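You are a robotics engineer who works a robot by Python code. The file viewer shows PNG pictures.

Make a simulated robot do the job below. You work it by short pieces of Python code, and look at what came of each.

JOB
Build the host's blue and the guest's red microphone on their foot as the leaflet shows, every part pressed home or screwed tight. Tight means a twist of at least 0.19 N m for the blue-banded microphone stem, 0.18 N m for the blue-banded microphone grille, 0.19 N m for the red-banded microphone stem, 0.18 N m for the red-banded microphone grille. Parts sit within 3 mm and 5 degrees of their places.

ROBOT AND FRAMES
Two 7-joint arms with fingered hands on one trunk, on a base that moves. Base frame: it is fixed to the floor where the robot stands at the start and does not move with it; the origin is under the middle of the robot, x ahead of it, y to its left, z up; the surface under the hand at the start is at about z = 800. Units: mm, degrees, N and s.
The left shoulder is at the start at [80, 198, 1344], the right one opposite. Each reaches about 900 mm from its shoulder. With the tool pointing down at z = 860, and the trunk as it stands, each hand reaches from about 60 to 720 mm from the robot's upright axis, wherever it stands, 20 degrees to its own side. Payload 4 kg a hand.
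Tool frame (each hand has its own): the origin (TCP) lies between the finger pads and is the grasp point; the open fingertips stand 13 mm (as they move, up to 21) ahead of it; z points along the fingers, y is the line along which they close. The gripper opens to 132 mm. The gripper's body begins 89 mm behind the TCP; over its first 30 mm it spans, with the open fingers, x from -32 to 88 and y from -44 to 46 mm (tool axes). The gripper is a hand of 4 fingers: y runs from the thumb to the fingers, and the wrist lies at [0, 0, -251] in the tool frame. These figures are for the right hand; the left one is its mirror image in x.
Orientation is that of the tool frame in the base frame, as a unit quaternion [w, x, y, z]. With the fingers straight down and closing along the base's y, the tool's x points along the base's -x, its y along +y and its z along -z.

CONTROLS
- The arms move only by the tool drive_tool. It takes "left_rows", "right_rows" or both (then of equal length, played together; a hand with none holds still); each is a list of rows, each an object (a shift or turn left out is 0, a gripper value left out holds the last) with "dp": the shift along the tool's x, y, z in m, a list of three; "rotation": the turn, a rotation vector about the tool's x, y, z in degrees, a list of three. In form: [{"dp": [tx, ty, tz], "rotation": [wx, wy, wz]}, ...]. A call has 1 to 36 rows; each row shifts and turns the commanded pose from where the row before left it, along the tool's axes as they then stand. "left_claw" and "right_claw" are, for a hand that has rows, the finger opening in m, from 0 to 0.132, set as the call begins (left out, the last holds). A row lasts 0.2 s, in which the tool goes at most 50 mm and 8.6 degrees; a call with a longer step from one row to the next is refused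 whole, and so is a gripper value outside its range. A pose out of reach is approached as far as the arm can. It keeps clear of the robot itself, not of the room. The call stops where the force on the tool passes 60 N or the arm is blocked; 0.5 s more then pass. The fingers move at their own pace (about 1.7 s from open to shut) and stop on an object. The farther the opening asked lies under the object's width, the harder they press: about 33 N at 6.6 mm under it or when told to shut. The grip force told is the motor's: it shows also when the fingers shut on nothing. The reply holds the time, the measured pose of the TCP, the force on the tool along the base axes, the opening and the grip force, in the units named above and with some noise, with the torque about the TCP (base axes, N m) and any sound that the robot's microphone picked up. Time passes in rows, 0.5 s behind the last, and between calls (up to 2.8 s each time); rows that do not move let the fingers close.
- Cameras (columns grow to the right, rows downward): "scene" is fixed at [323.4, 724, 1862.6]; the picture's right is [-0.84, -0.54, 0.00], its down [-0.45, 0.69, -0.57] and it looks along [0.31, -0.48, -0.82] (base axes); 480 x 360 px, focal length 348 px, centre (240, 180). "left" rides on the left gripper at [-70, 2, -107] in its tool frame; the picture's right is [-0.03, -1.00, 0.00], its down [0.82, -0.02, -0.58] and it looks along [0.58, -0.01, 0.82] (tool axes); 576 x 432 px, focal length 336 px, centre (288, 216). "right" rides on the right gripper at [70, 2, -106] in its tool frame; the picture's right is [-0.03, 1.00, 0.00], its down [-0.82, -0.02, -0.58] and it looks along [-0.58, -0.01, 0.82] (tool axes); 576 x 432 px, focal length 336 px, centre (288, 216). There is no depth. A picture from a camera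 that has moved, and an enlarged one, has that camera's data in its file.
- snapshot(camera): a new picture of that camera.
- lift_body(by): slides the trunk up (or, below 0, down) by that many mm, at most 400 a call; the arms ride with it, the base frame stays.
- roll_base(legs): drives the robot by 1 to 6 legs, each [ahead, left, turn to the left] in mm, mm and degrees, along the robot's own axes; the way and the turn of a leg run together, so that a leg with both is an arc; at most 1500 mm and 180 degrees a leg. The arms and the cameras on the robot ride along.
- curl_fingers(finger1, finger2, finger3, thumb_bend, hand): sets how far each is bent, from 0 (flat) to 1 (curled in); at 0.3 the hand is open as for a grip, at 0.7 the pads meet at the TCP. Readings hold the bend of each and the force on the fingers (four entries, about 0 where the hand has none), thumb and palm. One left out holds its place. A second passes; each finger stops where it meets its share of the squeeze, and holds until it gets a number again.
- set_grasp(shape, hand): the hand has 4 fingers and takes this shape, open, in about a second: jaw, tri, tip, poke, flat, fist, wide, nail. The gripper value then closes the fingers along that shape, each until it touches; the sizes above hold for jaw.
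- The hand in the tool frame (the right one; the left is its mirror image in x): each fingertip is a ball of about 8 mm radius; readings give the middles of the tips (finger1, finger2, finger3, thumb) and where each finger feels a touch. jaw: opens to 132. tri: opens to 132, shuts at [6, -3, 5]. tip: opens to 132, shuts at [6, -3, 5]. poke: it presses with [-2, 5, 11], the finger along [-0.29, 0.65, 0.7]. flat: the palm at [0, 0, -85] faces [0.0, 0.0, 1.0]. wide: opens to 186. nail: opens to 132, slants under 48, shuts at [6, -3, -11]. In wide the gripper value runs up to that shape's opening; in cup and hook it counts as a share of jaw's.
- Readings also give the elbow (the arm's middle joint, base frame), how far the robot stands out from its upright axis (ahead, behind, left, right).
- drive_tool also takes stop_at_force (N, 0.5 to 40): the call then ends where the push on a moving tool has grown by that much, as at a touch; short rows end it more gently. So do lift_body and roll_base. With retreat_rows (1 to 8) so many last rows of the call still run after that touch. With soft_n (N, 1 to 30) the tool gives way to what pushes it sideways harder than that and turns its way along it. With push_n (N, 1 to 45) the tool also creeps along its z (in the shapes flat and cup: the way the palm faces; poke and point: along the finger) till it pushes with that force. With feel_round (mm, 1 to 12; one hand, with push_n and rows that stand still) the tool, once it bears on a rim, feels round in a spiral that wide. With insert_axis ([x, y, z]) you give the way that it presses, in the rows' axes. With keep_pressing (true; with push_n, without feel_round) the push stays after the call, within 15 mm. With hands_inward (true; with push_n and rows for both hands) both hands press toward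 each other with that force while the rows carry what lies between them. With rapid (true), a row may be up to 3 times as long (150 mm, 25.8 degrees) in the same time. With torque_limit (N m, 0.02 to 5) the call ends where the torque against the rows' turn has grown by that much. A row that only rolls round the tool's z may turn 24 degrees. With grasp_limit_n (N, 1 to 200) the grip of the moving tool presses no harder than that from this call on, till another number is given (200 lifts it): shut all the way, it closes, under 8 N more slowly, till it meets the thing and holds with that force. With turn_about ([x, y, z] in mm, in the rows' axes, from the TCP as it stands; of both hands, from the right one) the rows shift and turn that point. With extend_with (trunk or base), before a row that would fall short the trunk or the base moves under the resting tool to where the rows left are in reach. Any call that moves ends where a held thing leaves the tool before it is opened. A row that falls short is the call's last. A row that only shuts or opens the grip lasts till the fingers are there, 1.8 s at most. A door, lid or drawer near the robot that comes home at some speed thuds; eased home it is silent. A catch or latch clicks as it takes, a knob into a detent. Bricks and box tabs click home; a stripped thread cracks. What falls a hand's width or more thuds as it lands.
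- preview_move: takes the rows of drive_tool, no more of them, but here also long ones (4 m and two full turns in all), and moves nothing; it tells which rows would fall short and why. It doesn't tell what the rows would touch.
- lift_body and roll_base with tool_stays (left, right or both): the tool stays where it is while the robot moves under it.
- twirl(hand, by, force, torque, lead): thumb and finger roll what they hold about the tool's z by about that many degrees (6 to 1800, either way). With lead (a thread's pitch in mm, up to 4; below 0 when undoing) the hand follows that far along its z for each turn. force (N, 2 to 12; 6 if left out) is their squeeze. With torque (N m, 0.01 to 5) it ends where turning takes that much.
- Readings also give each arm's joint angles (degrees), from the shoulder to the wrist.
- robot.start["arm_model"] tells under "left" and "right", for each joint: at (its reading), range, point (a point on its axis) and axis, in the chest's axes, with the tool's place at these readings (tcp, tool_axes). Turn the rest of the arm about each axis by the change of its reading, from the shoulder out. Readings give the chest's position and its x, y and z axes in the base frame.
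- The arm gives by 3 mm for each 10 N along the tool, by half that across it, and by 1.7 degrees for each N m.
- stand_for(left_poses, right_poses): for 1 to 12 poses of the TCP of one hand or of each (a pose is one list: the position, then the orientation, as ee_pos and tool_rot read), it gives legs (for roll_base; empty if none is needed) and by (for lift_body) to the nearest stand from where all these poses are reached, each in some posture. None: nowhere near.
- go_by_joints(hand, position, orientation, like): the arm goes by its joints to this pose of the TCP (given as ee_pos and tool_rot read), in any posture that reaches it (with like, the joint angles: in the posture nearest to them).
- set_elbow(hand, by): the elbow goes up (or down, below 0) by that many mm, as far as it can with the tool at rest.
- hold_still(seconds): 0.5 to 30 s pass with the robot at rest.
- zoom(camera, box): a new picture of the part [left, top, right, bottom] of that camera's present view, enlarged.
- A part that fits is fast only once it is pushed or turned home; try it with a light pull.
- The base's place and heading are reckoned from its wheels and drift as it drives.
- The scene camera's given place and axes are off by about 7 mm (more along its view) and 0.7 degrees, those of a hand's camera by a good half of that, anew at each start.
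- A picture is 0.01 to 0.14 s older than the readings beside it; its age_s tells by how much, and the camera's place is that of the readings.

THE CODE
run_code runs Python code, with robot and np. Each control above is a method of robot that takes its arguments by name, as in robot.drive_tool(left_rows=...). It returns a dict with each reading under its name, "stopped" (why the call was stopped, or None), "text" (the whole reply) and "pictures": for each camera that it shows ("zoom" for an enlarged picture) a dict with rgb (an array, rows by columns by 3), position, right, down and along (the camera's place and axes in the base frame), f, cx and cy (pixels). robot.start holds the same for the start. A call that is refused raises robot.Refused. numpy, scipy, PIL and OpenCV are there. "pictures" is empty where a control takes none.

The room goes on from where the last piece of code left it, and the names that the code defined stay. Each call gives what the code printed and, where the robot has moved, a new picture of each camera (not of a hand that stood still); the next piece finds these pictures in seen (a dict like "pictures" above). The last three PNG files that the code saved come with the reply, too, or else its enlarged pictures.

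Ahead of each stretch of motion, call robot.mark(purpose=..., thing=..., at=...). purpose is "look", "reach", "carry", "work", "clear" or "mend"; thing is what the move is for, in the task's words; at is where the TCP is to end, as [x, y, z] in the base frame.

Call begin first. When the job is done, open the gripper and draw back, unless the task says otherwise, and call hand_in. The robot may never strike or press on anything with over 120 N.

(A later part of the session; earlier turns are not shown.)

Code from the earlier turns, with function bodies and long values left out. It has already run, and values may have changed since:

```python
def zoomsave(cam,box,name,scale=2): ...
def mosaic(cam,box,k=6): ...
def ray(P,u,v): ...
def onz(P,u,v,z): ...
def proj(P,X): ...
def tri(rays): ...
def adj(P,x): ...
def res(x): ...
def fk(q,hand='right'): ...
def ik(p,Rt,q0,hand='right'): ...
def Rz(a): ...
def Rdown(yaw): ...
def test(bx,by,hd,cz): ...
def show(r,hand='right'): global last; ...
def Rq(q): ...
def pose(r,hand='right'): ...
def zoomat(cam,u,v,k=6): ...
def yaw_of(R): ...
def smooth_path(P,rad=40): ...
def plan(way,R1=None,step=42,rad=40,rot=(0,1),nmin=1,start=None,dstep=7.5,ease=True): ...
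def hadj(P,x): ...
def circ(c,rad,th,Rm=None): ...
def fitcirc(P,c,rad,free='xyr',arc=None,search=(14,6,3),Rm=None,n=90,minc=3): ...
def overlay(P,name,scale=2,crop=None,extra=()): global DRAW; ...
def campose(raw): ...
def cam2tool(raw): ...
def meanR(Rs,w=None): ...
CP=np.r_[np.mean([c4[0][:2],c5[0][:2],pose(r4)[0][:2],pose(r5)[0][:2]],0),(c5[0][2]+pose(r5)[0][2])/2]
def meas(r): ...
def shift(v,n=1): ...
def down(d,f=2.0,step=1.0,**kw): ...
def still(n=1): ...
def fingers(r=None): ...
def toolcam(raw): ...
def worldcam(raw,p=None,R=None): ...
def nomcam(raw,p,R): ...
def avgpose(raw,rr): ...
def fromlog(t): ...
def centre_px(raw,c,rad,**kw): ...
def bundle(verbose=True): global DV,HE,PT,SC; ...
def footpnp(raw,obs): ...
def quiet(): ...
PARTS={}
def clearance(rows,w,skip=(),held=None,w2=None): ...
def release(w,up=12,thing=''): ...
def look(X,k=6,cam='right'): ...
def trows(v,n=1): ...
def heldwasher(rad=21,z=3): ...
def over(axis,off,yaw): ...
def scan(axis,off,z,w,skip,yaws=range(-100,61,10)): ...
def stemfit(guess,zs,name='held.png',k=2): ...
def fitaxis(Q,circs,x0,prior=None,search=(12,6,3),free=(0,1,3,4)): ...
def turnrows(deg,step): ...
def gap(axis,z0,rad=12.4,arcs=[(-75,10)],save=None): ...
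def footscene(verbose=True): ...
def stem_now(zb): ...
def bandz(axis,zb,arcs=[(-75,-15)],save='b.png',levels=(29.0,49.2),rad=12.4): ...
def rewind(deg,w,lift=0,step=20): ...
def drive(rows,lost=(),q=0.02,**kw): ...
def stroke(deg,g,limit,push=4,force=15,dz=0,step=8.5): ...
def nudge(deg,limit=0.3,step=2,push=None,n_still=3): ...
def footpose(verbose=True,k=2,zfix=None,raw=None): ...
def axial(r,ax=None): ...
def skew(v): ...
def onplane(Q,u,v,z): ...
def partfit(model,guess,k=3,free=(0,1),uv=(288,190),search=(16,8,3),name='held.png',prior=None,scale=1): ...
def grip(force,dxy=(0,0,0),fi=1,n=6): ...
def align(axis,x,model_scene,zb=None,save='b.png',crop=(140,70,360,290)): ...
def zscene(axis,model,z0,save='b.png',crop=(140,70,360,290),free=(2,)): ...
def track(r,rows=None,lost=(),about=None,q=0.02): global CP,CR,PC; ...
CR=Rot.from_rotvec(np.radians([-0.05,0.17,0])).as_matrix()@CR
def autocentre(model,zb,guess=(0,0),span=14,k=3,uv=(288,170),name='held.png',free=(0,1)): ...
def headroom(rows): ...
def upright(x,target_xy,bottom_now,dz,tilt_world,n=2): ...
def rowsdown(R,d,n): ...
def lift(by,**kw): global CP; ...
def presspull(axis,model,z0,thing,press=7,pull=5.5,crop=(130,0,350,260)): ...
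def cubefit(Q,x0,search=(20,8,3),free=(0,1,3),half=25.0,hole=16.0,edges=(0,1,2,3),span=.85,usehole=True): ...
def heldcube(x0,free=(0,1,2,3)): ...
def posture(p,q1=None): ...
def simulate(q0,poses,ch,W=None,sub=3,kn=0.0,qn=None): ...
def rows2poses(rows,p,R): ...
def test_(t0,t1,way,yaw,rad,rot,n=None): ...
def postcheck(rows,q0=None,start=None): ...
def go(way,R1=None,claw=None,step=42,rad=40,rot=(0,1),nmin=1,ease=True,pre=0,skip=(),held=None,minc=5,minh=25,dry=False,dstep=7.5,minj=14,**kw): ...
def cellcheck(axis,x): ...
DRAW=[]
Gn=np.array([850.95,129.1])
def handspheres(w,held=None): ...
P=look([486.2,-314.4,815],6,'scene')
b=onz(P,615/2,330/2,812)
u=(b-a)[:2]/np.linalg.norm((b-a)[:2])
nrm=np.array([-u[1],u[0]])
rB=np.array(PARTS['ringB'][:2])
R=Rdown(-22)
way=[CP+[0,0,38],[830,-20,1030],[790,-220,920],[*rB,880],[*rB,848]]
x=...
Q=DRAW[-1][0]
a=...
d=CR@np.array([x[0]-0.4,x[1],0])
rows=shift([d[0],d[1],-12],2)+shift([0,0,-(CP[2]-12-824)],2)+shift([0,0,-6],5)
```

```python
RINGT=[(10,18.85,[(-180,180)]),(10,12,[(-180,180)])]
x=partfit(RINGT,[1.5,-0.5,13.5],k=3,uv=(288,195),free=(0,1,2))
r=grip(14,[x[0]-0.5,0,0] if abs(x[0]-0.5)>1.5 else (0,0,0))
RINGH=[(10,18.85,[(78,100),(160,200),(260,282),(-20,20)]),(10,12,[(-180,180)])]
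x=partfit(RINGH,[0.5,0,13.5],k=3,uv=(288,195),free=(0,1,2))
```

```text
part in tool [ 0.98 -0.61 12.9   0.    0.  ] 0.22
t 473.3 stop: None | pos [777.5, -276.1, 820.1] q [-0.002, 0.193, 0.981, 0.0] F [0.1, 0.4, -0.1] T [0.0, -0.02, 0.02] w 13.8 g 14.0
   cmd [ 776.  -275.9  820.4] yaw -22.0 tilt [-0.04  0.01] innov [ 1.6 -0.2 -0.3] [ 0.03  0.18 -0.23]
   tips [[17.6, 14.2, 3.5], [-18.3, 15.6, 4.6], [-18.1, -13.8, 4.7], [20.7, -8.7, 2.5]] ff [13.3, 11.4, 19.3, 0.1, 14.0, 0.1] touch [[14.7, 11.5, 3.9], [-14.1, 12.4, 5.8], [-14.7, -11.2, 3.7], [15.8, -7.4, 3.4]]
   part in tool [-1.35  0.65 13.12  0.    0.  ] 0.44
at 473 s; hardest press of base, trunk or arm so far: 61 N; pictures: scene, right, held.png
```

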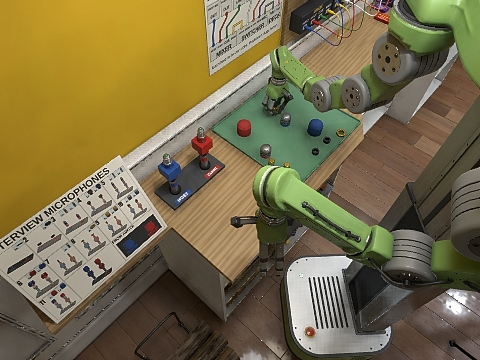

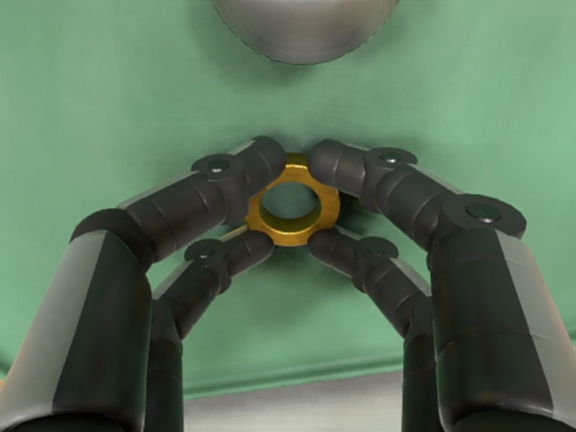

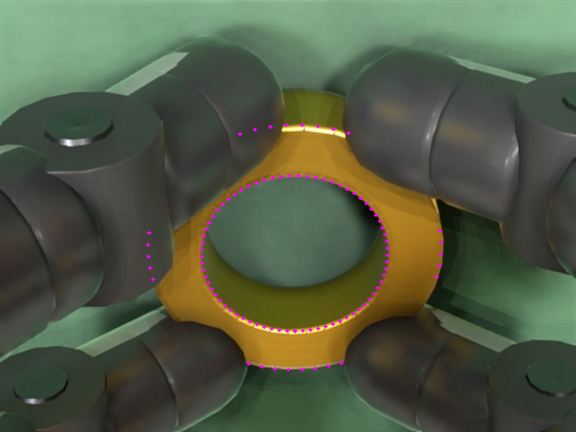

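```python
Hn=np.array([874.3,277.6])
R=Rdown(-9); t=over(Hn,x,-9)
robot.mark(purpose='carry',thing='brass ring',at=[*t.round(1),1004])
way=[CP+[0,0,70],[790,-120,990],[820,100,1075],[*t,1066],[*t,1041]]
r=go(way,R,skip=('ringB',),rot=(0.15,0.85),rad=45,held=(19,3,13),minc=3)
del PARTS['ringB']
fingers()
x=partfit(RINGH,x,k=3,uv=(288,195),free=(0,1,2,3,4),prior=np.array([9,9,1,2,2.]),scale=2)
P=look([*Hn,1025],6,'scene'); overlay(P,'b.png',2)
```

```text
clearance [('H', 9.1, 18), ('grilleB', 29.4, 2), ('G', 36.2, 12), ('Hc', 62.0, 18)]
   headroom 110 far 602
   J3x min 99.0 at 0 | j3 max 59.0 j6 max 164.0 j7 35.0 78.0 end [  6.  49.   8.  49. 130. 135.  78.]
t 477.6 stop: None | pos [872.2, 277.9, 1041.1] q [-0.002, 0.08, 0.997, 0.0] F [-0.4, -0.3, -0.1] T [0.0, -0.04, -0.01] w 12.7 g 14.4
   cmd [ 872.7  277.3 1041. ] yaw -9.0 tilt [-0.02  0.  ] innov [-0.7  0.7  0.1] [ 0.02  0.23 -0.18]
   tips [[18.0, 12.9, 2.8], [-17.6, 13.8, 4.0], [-18.2, -14.7, 5.2], [21.3, -5.9, 1.7]] ff [13.6, 11.8, 19.7, 0.1, 12.3, 0.0] touch [[15.1, 9.1, 4.0], [-14.5, 12.9, 8.5], [-14.6, -11.5, 4.9], [16.0, -5.4, 10.9]]
   part in tool [-0.56 -0.47 12.14  0.11 -1.34] 0.19
at 478 s; hardest press of base, trunk or arm so far: 61 N; pictures: scene, right, held.png, b.png
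```

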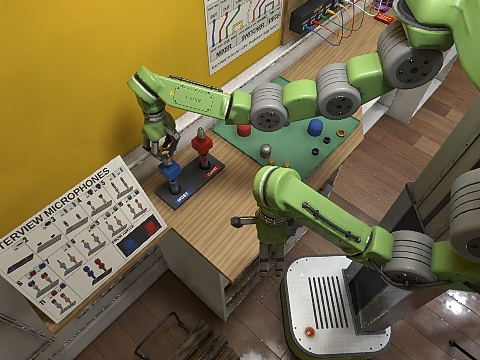

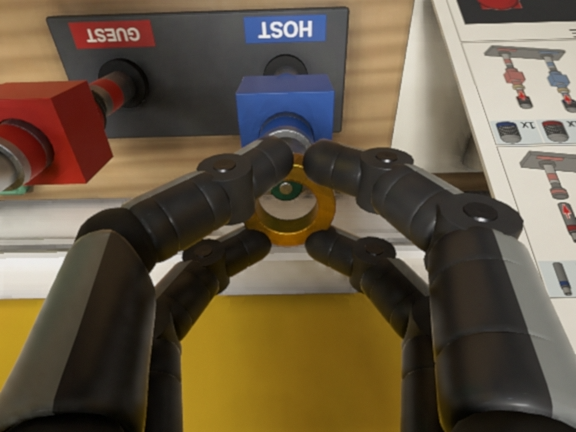

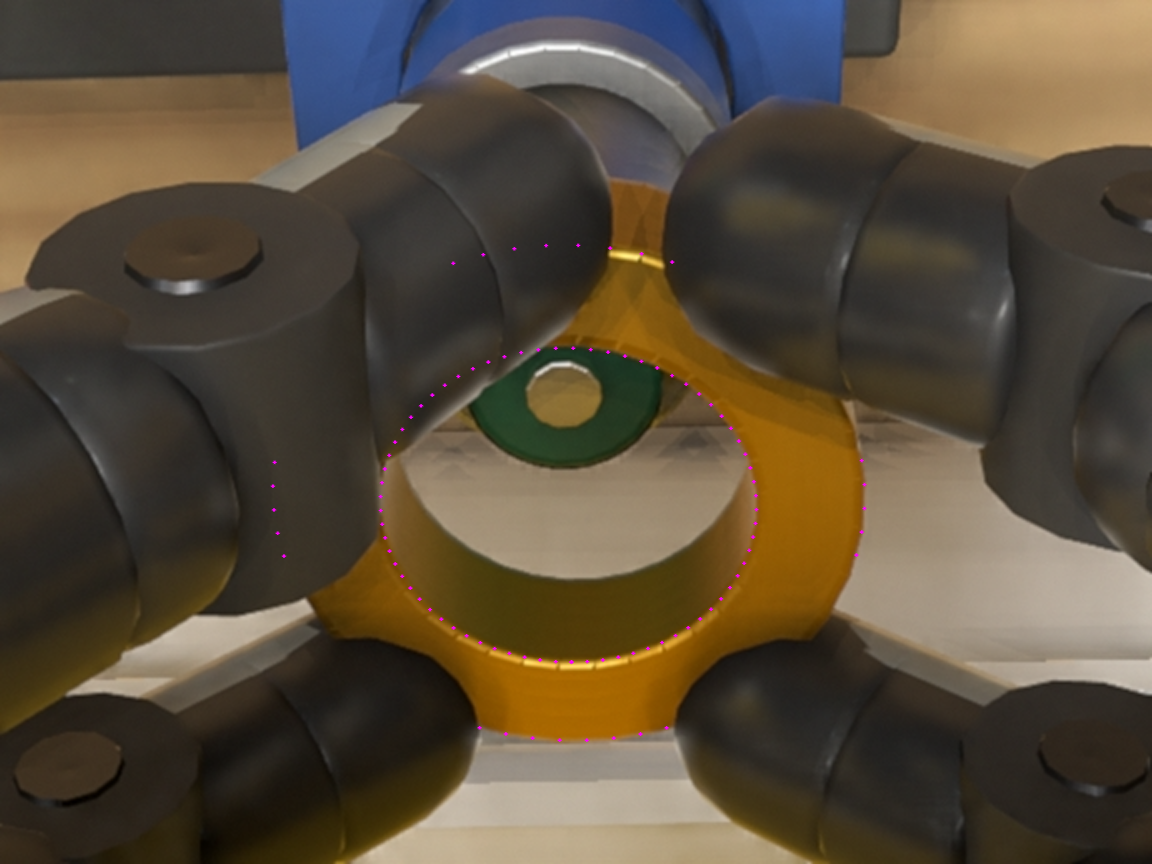

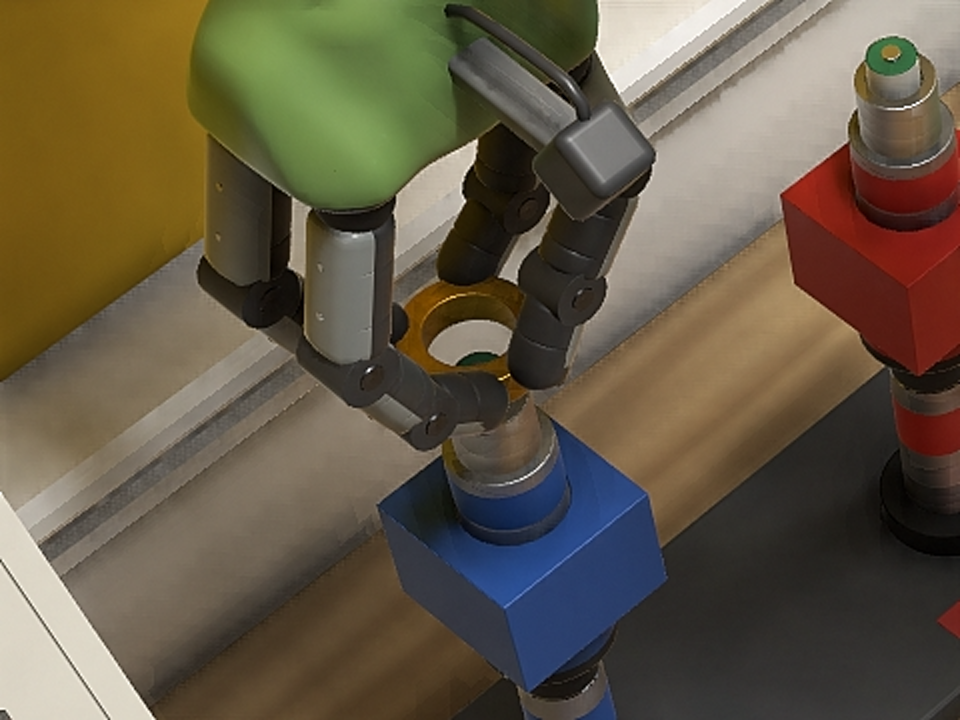

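```python
def neckfit(guess=(0,0),cell=True):
    raw=zoomat('right',288,175,3); Q=toolcam(raw)
    zs=CP[2]-991.9
    mdl=[(0,15,[(-45,40)]),(-5.4,15,[(-45,40)])]+([(28.3,7.25,[(100,260)])] if cell else [])
    n,e=fitaxis(Q,mdl,[*guess,zs,0,0,-1],search=(12,6,3),free=(0,1,2)); print('neck free z',n.round(2),e,'exp z',zs)
    n2,e=fitaxis(Q,mdl,[*n[:2],zs,0,0,-1],search=(6,3),free=(0,1)); print('neck fixed z',n2.round(2),e); DRAW.pop()
    overlay(Q,'a.png',2); return n,n2
n,n2=neckfit((-1,-0.5))
Hh,Ss,b0=align(Hn,x,[(10,12,[(-180,180)]),(10,18.85,[(100,200)])])
```

```text
neck free z [-2.09 -1.09 49.59  0.    0.  ] 0.2252704138823091 exp z 49.14179457636476
neck fixed z [-1.86 -1.09 49.14  0.    0.  ] 0.2896231224663238
   vision tool [ 871.41  278.97 1041.01] rot [ 0.    0.04 -0.19] minus cmd [-1.31  1.67 -0.04] n 144 res 0.28
   hand [[872.6, 279.7, 1026.9], [871.9, 278.4, 1028.9], [871.2, 277.7, 1030.9]] free [ 871.9  278.4 1028.9] cmd [ 873.2  276.7 1028.9]
   scene [[874.3, 277.5, 1026.9], [873.0, 278.5, 1028.9], [871.6, 279.5, 1030.9]]
   axis [874.3 277.6]
at 478 s; hardest press of base, trunk or arm so far: 61 N; pictures: a.png, b.png
```

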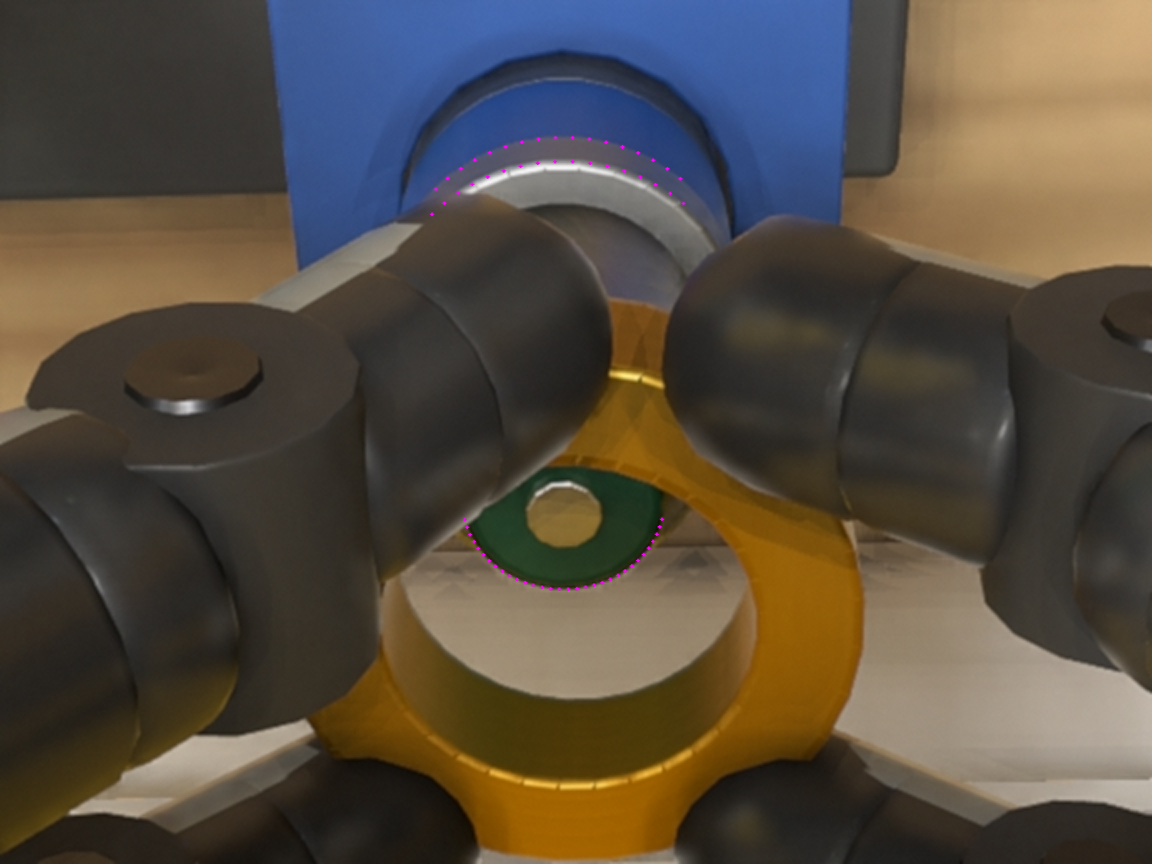

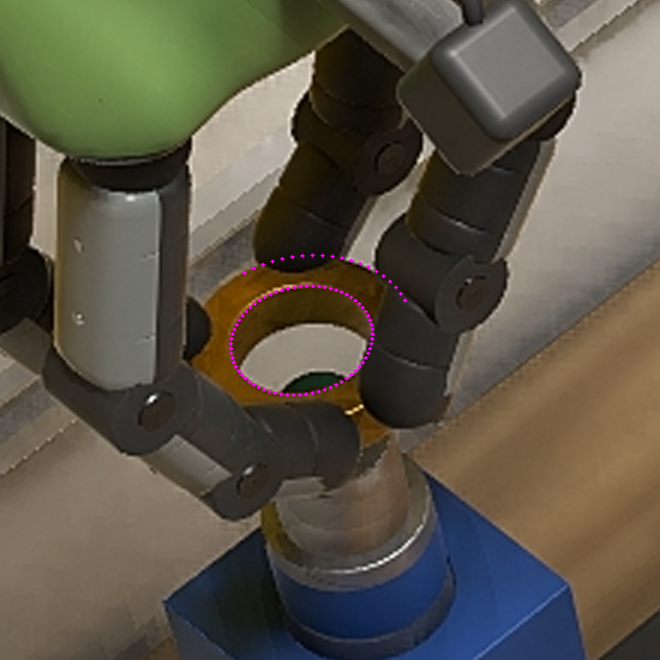

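```python
r=drive(shift([1.0,-0.7,-8],1)+shift([0,0,-6],1))
x=partfit(RINGH,x,k=3,uv=(288,195),free=(0,1,2,3,4),prior=np.array([9,9,1,2,2.]),scale=1)
Q=DRAW[-1][0]
n,e=fitaxis(Q,[(0,15,[(-12,12)]),(28.3,7.25,[(60,300)])],[-0.5,-0.5,CP[2]-991.7,0,0,-1],search=(12,6,3),free=(0,1)); print(n,e); overlay(Q,'held.png',2); fingers()
```

```text
t 479.0 stop: None | pos [873.0, 277.3, 1026.3] q [0.0, 0.081, 0.997, 0.001] F [-0.3, -0.6, 0.0] T [-0.03, 0.03, -0.01] w 12.7 g 14.0
   cmd [ 873.7  276.6 1027. ] yaw -9.0 tilt [-0.02  0.  ] innov [-0.7  0.7 -0.7] [ 0.11 -0.03 -0.3 ]
   part in tool [-0.27 -0.43 11.8   0.07 -1.88] 0.2
[-0.19920705  0.04271841 35.28620494  0.          0.        ] 0.2037835771674974
   tips [[18.0, 12.9, 2.8], [-17.6, 13.8, 4.0], [-18.2, -14.7, 5.2], [21.3, -5.9, 1.7]] ff [13.7, 11.7, 19.7, 0.0, 12.5, 0.0] touch [[15.0, 10.4, 4.2], [-14.7, 11.8, 7.9], [-15.3, -12.8, 5.2], [17.1, -6.0, 11.0]]
at 479 s; hardest press of base, trunk or arm so far: 61 N; pictures: scene, right, held.png
```

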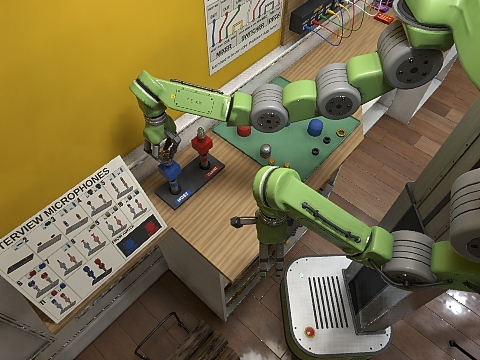

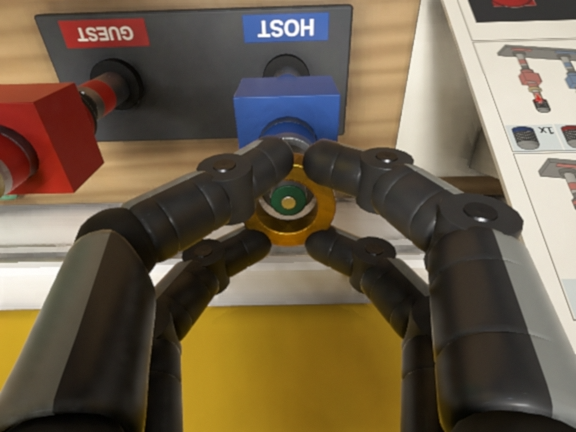

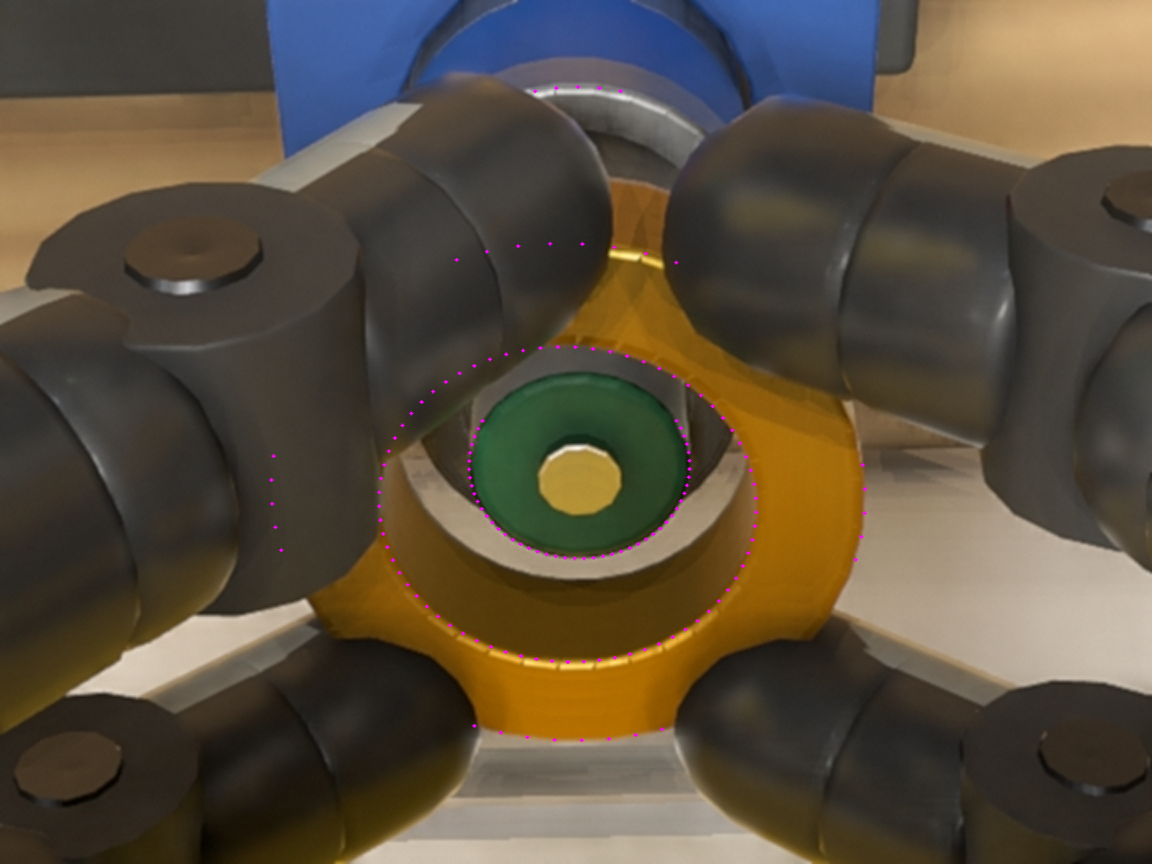

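```python
r=drive(shift([0,0.3,-5],3)+shift([0,0,-14],4)+shift([0,0,-8],6),lost='z',stop_at_force=3)
fingers()
P=look([*Hn,1005],6,'scene'); overlay(P,'b.png',2)
```

```text
t 480.3 stop: stopped in row 4 (right hand): the force on the tool changed by as much as was asked; the commanded pose now lies on the row's line, as far along as the tool got | pos [874.7, 276.5, 1022.9] q [-0.001, 0.08, 0.997, 0.002] F [-0.3, 0.5, 0.8] T [0.01, 0.02, -0.02] w 12.7 g 13.8
   cmd [ 873.9  276.8 1022.9] yaw -9.0 tilt [-0.03  0.02] innov [ 1.  -0.4 22.9] [ 0.24  0.08 -0.19]
   tips [[18.0, 12.9, 2.8], [-17.6, 13.8, 4.0], [-18.2, -14.7, 5.2], [21.3, -5.5, 2.2]] ff [13.9, 12.5, 19.7, 0.0, 13.1, 0.1] touch [[15.3, 10.1, 4.3], [-14.6, 11.9, 7.4], [-14.9, -12.2, 5.2], [16.4, -5.7, 10.8]]
at 480 s; hardest press of base, trunk or arm so far: 61 N; pictures: scene, right, b.png
```

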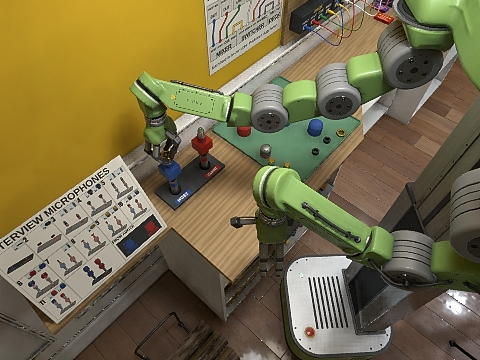

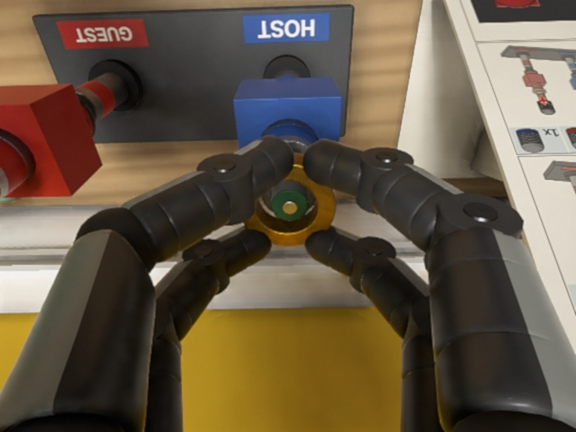

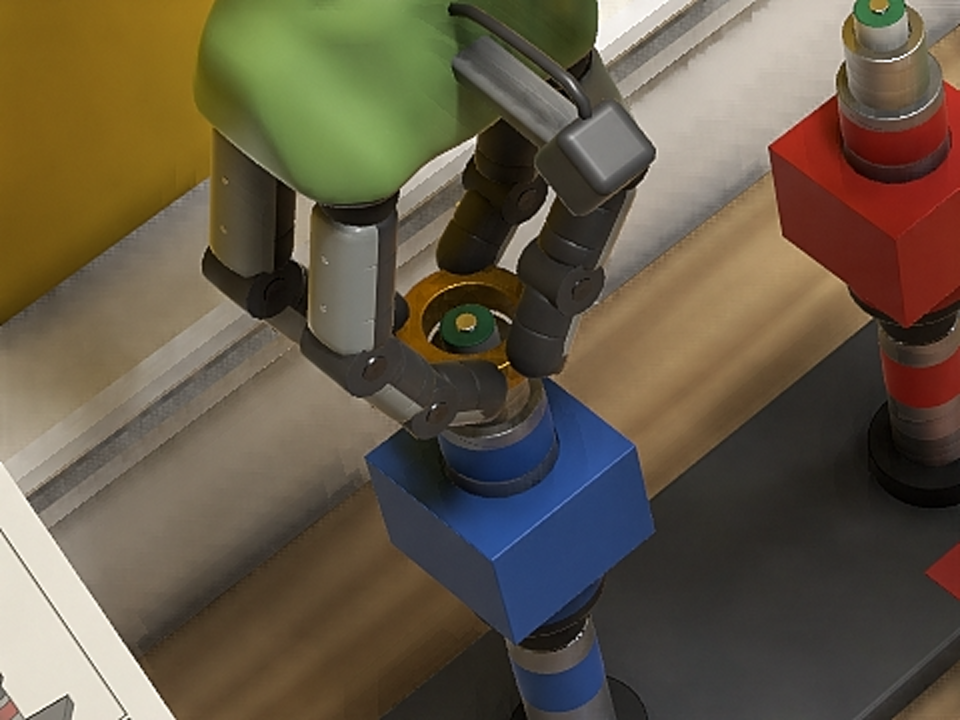

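```python
x=partfit(RINGH+[(0.2,11.9,[(120,240)])],x,k=4,uv=(288,195),free=(0,1,2,3,4),prior=np.array([9,9,1,2,2.]),scale=1,search=(8,4,2))
Q=DRAW[-1][0]
n,e=fitaxis(Q,[(0,15,[(-12,12)]),(28.3,7.25,[(0,360)])],[0.5,0.3,CP[2]-991.7,0,0,-1],search=(12,6,3),free=(0,1,2)); print(n,e); overlay(Q,'held.png',2)
P=look([*Hn,1015],6,'scene')
a,e=fitaxis(P,[(10,12,[(-180,180)]),(10,18.85,[(100,200)])],[*Hn,1011.6,0,0,1],search=(5,3,2),free=(0,1)); print(a,e)
a,e=fitaxis(P,[(0,7.25,[(-180,180)])],[*Hn,1020,0,0,1],search=(5,3,2),free=(0,1)); print(a,e)
overlay(P,'b.png',6,crop=(180,110,300,230))
```

```text
part in tool [-0.82 -0.34 12.35  1.   -2.17] 0.21
[-0.71808953  0.49793484 32.73717476  0.          0.        ] 0.2507472429503639
[ 874.11177514  277.06364316 1011.6           0.            0.        ] 0.2324699715333139
[ 873.99683169  277.58999599 1020.            0.            0.        ] 0.15536032482574255
at 480 s; hardest press of base, trunk or arm so far: 61 N; pictures: held.png, b.png
```

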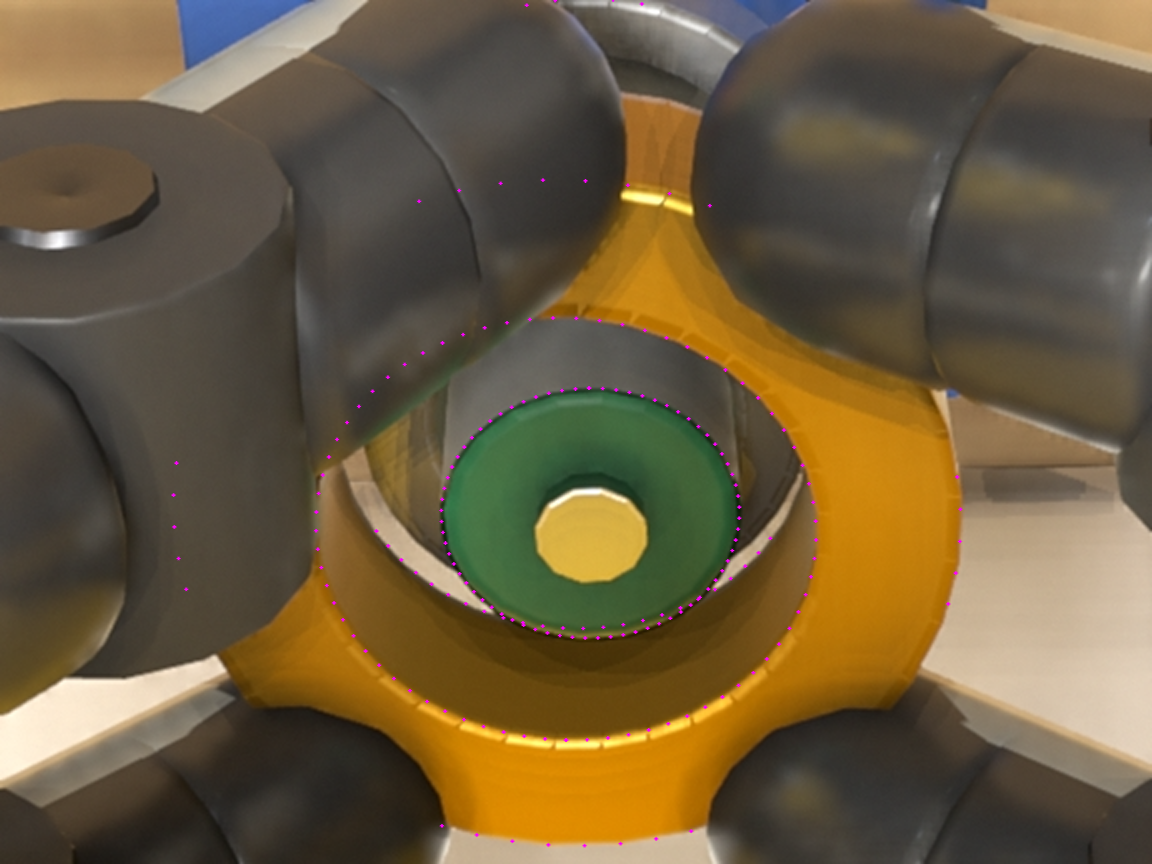

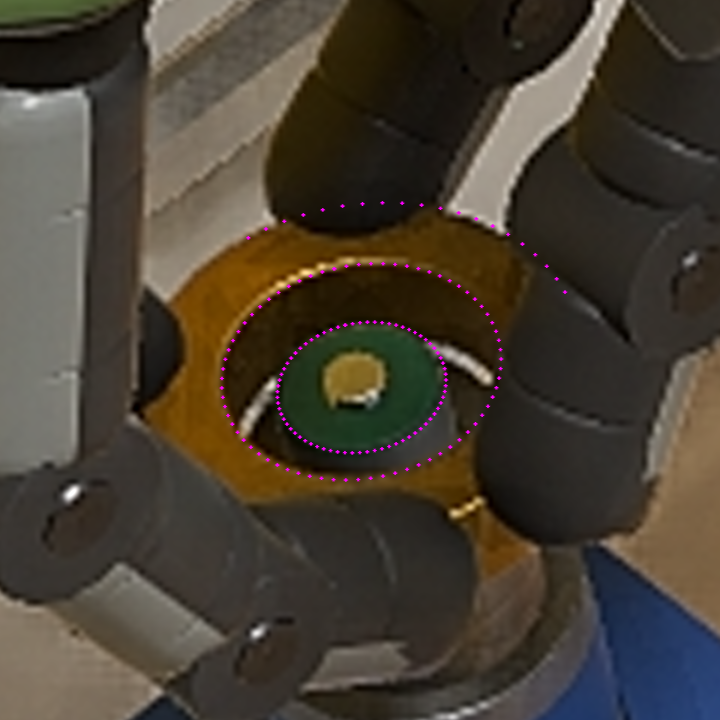

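```python
r=drive(shift([-0.3,0.8,0.3],1)+shift([0,0,-4],3)+shift([0,0,-11],4)+shift([0,0,-8],6),lost='z',stop_at_force=4)
fingers()
P=look([*Hn,1005],6,'scene'); overlay(P,'b.png',2)
```

```text
t 483.4 stop: None | pos [872.1, 277.2, 1003.9] q [0.0, 0.081, 0.997, 0.001] F [-1.0, -0.4, 2.8] T [-0.02, 0.01, 0.01] w 12.7 g 14.0
   cmd [ 873.6  277.6 1002.2] yaw -9.0 tilt [-0.03  0.02] innov [-1.3 -0.3  2. ] [ 0.1  -0.03 -0.29]
   tips [[18.0, 12.9, 2.8], [-17.6, 13.8, 4.0], [-18.2, -14.7, 5.2], [21.3, -5.5, 2.2]] ff [14.4, 12.7, 19.7, 0.0, 13.9, 0.0] touch [[15.6, 9.7, 4.3], [-14.9, 11.9, 7.1], [-14.7, -11.9, 5.6], [16.1, -5.7, 10.5]]
at 483 s; hardest press of base, trunk or arm so far: 61 N; pictures: scene, right, b.png
```

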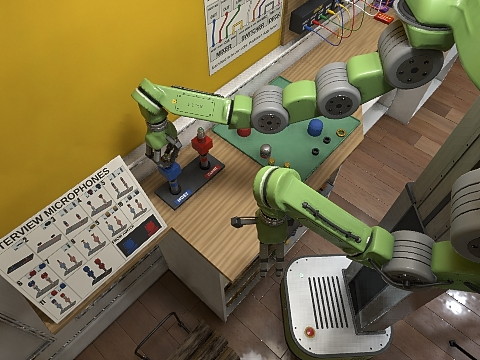

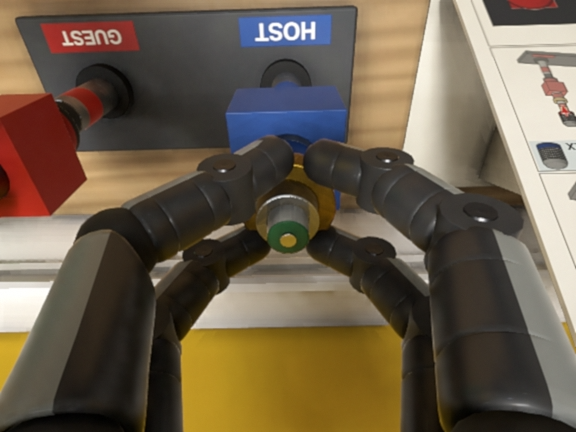

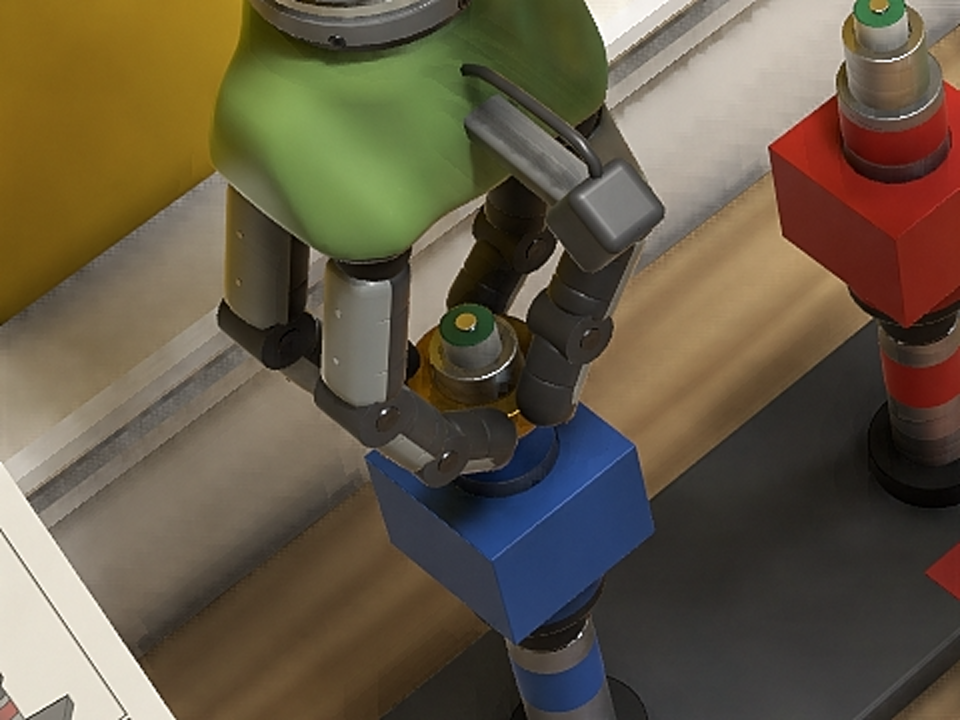

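```python
robot.mark(purpose='clear',thing='brass ring',at=(CP+[0,0,40]).round(1).tolist())
r=drive(shift([0,0,1],1)+still(1),right_claw=0.038)
print(zscene(Hn,[(10,18.85,[(-100,100)]),(0.2,18.85,[(-70,70)])],991.7,crop=(160,100,340,270)))
rA=np.array(PARTS['ringA'][:2]); R=Rdown(-9); t=rA+2.0*np.array([.987,-.16])
way=[CP+[0,0,62],[800,60,1060],[690,-150,950],[t[0]+40,t[1]+5,895],[*t,870],[*t,848]]
rows,m,Q_=go(way,R,claw=38,dry=True,rad=40); print(len(rows))
```

```text
t 484.3 stop: None | pos [873.7, 278.5, 1003.9] q [-0.001, 0.081, 0.997, 0.0] F [-0.2, 0.5, -0.5] T [0.0, -0.05, 0.0] w 40.8 g 0.0
   cmd [ 873.6  277.6 1003.6] yaw -9.0 tilt [-0.03  0.02] innov [0.1 0.9 0.7] [-0.01  0.09 -0.29]
(array([874.3 , 277.6 , 989.86,   0.  ,   0.  ]), 0.38)
   clearance [('foamB', 10.8, 19), ('H', 11.9, 1), ('ringA', 21.1, 21), ('G', 26.5, 6)]
   headroom 88 far 607
   J3x min 44.0 at 11 | j3 max 62.0 j6 max 164.0 j7 -9.0 82.0 end [103. -21.  38.  78. 141. 117.  -7.]
22
at 484 s; hardest press of base, trunk or arm so far: 61 N; pictures: scene, right, b.png
```

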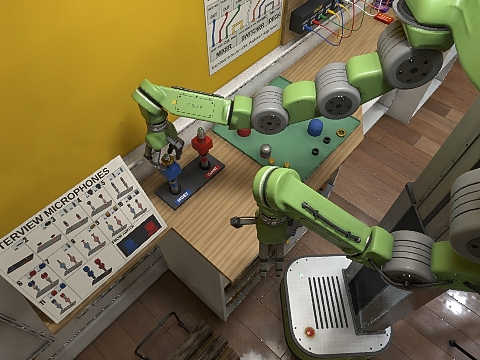

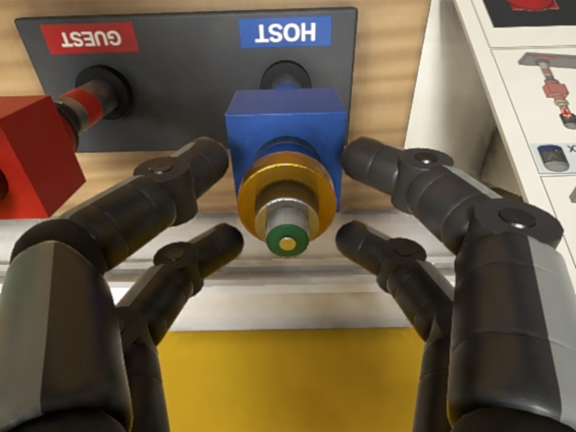

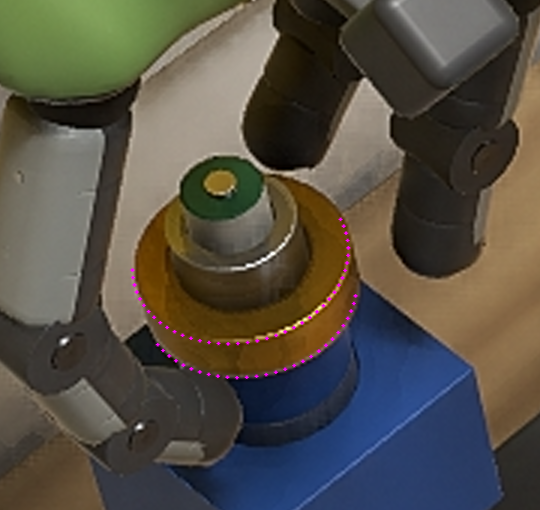

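```python
robot.mark(purpose='reach',thing='second brass ring',at=[*t.round(1),820])
way=[CP+[0,0,62],[800,60,1062],[690,-150,955],[t[0]+25,t[1]+5,908],[*t,880],[*t,848]]
r=go(way,R,claw=38,rad=40)
x=autocentre([(10,18.85,[(-180,180)]),(10,12,[(-180,180)]),(0.3,18.85,[(-70,70)])],CP[2]-806.7,guess=(1,0),span=8,k=2,uv=(288,140))
```

```text
clearance [('H', 11.9, 1), ('ringA', 21.1, 22), ('foamB', 25.7, 20), ('Hc', 27.8, 0)]
   headroom 85 far 607
   J3x min 43.0 at 11 | j3 max 64.0 j6 max 164.0 j7 -11.0 82.0 end [103. -21.  39.  78. 141. 117.  -7.]
t 490.1 stop: None | pos [486.5, -314.2, 846.2] q [-0.001, 0.081, 0.997, 0.001] F [-0.3, 0.8, 0.2] T [0.0, 0.0, 0.01] w 38.5 g 0.1
   cmd [ 487.6 -314.1  846.6] yaw -9.0 tilt [-0.01  0.02] innov [-1.5  0.  -1.8] [ 0.12  0.11 -0.29]
   part in tool [-0.74 -0.73 39.88  0.    0.  ] 0.23
at 490 s; hardest press of base, trunk or arm so far: 61 N; pictures: scene, right, held.png
```

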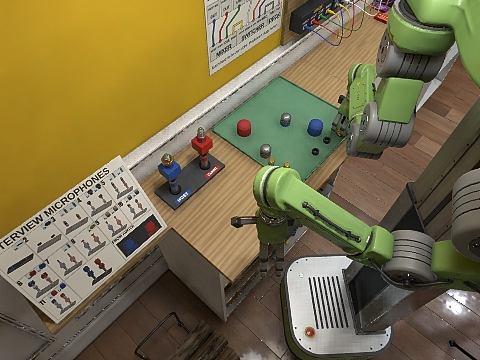

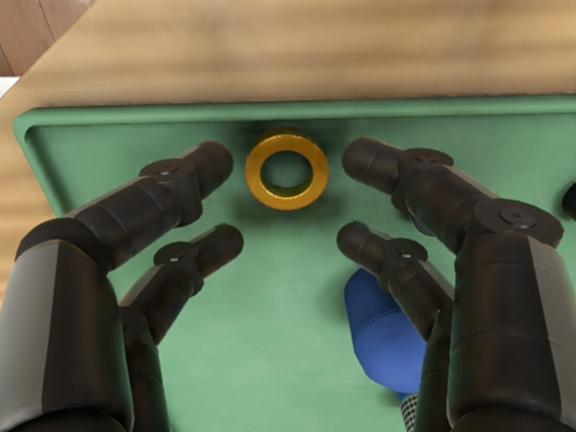

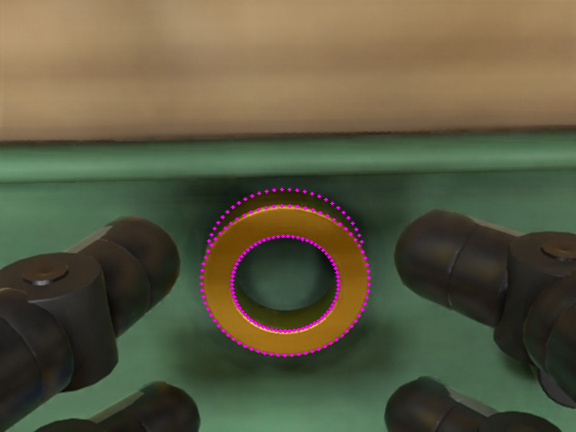

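```python
d=CR@np.array([x[0]-2.0,x[1],0]); 
rows=shift([d[0],d[1],-12],2)+shift([0,0,-(CP[2]-12-824)],2)+shift([0,0,-6],5)
r=drive(rows,lost='z',stop_at_force=2.0)
x=partfit(RINGT,[2.5,0,13.5],k=3,uv=(288,185),free=(0,1,2))
```

```text
t 492.7 stop: stopped in row 9 (right hand): the force on the tool changed by as much as was asked; the commanded pose now lies on the row's line, as far along as the tool got | pos [489.4, -314.7, 819.5] q [0.001, 0.08, 0.997, 0.001] F [0.3, 0.3, 1.1] T [-0.02, -0.01, -0.02] w 38.4 g 0.0
   cmd [ 490.  -315.1  819.5] yaw -9.0 tilt [-0.    0.02] innov [-0.8  0.5  1.5] [ 0.09 -0.13 -0.15]
   part in tool [ 2.81  0.2  13.04  0.    0.  ] 0.23
at 493 s; hardest press of base, trunk or arm so far: 61 N; pictures: scene, right, held.png
```

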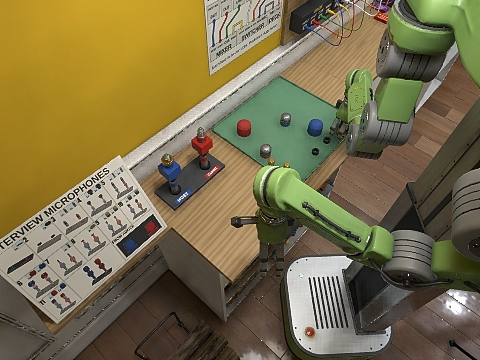

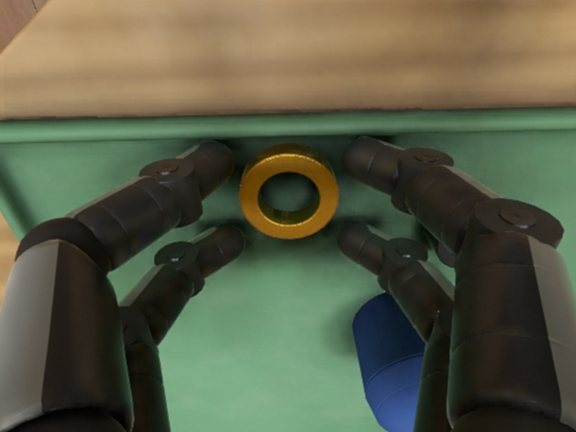

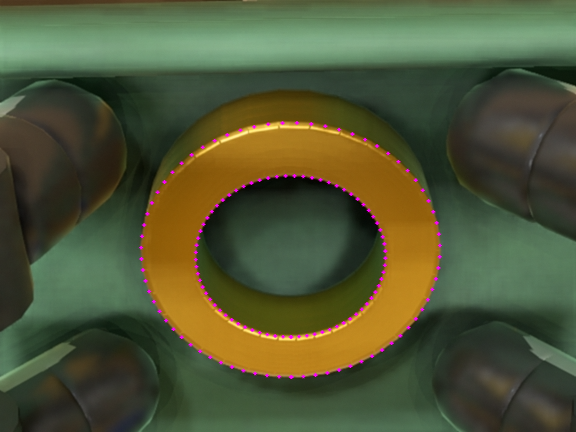

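```python
r=grip(11)
x=partfit(RINGH,[0,0.3,13.1],k=3,uv=(288,195),free=(0,1,2),search=(20,10,4,2))
R=Rdown(-9); t=over(Gn,x,-9)
way=[CP+[0,0,85],[560,-250,925],[700,-130,975],[t[0]-30,t[1]-50,1062],[*t,1055],[*t,1030]]
rows,m,Q_=go(way,R,skip=('ringA',),rad=35,held=(19,3,13),dry=True); print(len(rows))
```

```text
t 494.6 stop: None | pos [489.5, -314.7, 819.2] q [0.0, 0.08, 0.997, 0.001] F [-0.2, -0.3, -0.3] T [0.01, 0.03, 0.01] w 17.6 g 11.1
   cmd [ 490.  -315.   819.5] yaw -9.0 tilt [-0.    0.02] innov [-0.5  0.4 -0.3] [ 0.09 -0.01 -0.13]
   tips [[18.6, 14.8, 4.3], [-17.8, 14.7, 3.9], [-17.8, -15.0, 4.4], [19.1, -11.1, 3.2]] ff [11.9, 8.2, 11.1, 0.1, 7.3, 0.0] touch [[14.8, 11.3, 3.2], [-15.6, 11.1, 5.8], [-15.0, -11.3, 4.7], [16.0, -9.0, 4.5]]
   part in tool [-0.65  0.48 12.58  0.    0.  ] 0.27
   clearance [('G', 5.0, 18), ('cellA', 18.9, 0), ('foamB', 26.2, 0), ('Gc', 51.0, 18)]
   headroom 93 far 529
   J3x min 45.0 at 10 | j3 max 59.0 j6 max 164.0 j7 -13.0 50.0 end [ 20.  23.  30.  62. 115. 154.  50.]
19
at 495 s; hardest press of base, trunk or arm so far: 61 N; pictures: scene, right, held.png
```

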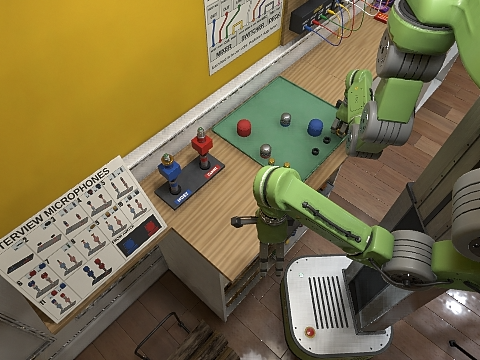

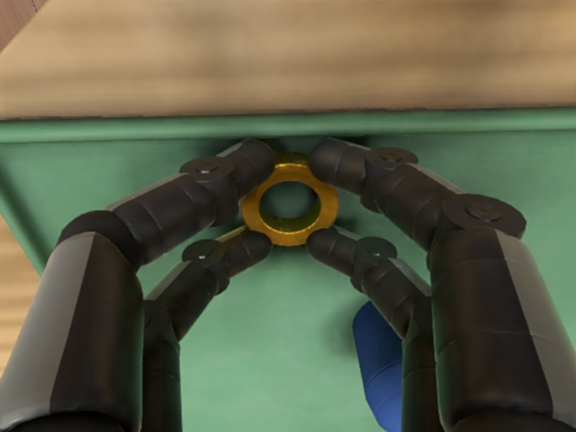

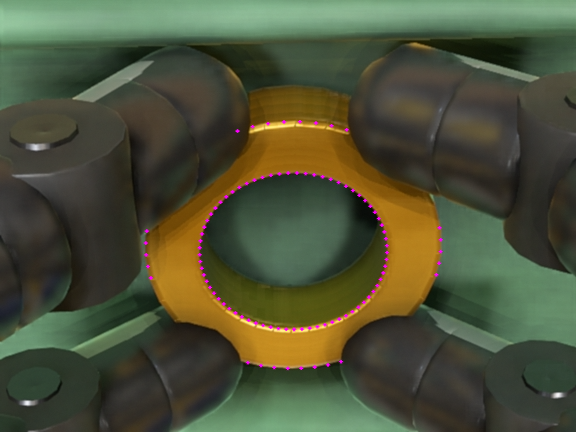

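```python
robot.mark(purpose='carry',thing='second brass ring',at=[*t.round(1),1004])
way[-1]=[*t,1037]
r=go(way,R,skip=('ringA',),rad=35,held=(19,3,13),minc=3)
del PARTS['ringA']; fingers()
x=partfit(RINGH+[(0.2,11.9,[(120,240)])],x,k=3,uv=(288,195),free=(0,1,2,3,4),prior=np.array([9,9,1,2,2.]),scale=1)
n,n2=neckfit((x[0],x[1]))
Hh,Ss,b0=align(Gn,x,[(10,12,[(-180,180)]),(10,18.85,[(100,200)])])
```

```text
clearance [('G', 7.3, 18), ('cellA', 18.9, 0), ('foamB', 26.2, 0), ('Gc', 58.0, 18)]
   headroom 93 far 527
   J3x min 45.0 at 10 | j3 max 59.0 j6 max 164.0 j7 -13.0 49.0 end [ 20.  22.  32.  61. 114. 155.  49.]
t 498.9 stop: None | pos [851.1, 129.4, 1037.7] q [0.0, 0.08, 0.997, 0.0] F [-0.4, 0.4, -0.6] T [-0.01, -0.01, 0.03] w 15.5 g 10.9
   cmd [ 850.4  128.8 1037.3] yaw -9.0 tilt [0. 0.] innov [0.9 0.7 0.7] [-0.   -0.   -0.18]
   tips [[18.6, 14.8, 4.3], [-17.5, 14.1, 3.4], [-17.8, -15.0, 4.4], [19.1, -11.1, 3.2]] ff [11.5, 8.6, 12.0, 0.0, 8.3, 0.1] touch [[15.4, 11.1, 4.0], [-15.5, 12.6, 7.1], [-14.5, -10.7, 3.7], [16.0, -9.9, 3.6]]
   part in tool [-5.500e-01  1.000e-02  1.256e+01 -5.000e-01  9.300e-01] 0.24
neck free z [ 1.00e-02 -1.25e+00  4.47e+01  0.00e+00  0.00e+00] 0.3385423994121835 exp z 45.44008838534512
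neck fixed z [-0.35 -1.27 45.44  0.    0.  ] 0.34553868234699037
   vision tool [ 849.92  130.83 1036.97] rot [ 0.02  0.02 -0.14] minus cmd [-0.44  2.04 -0.37] n 144 res 0.27
   hand [[850.8, 129.5, 1022.8], [850.4, 131.1, 1024.8], [850.1, 131.9, 1026.8]] free [ 850.5  130.8 1024.4] cmd [ 850.9  128.7 1024.8]
   scene [[852.6, 128.9, 1022.8], [851.3, 130.3, 1024.8], [850.0, 131.8, 1026.8]]
   axis [851.  129.1]
at 499 s; hardest press of base, trunk or arm so far: 61 N; pictures: scene, right, held.png, a.png, b.png
```

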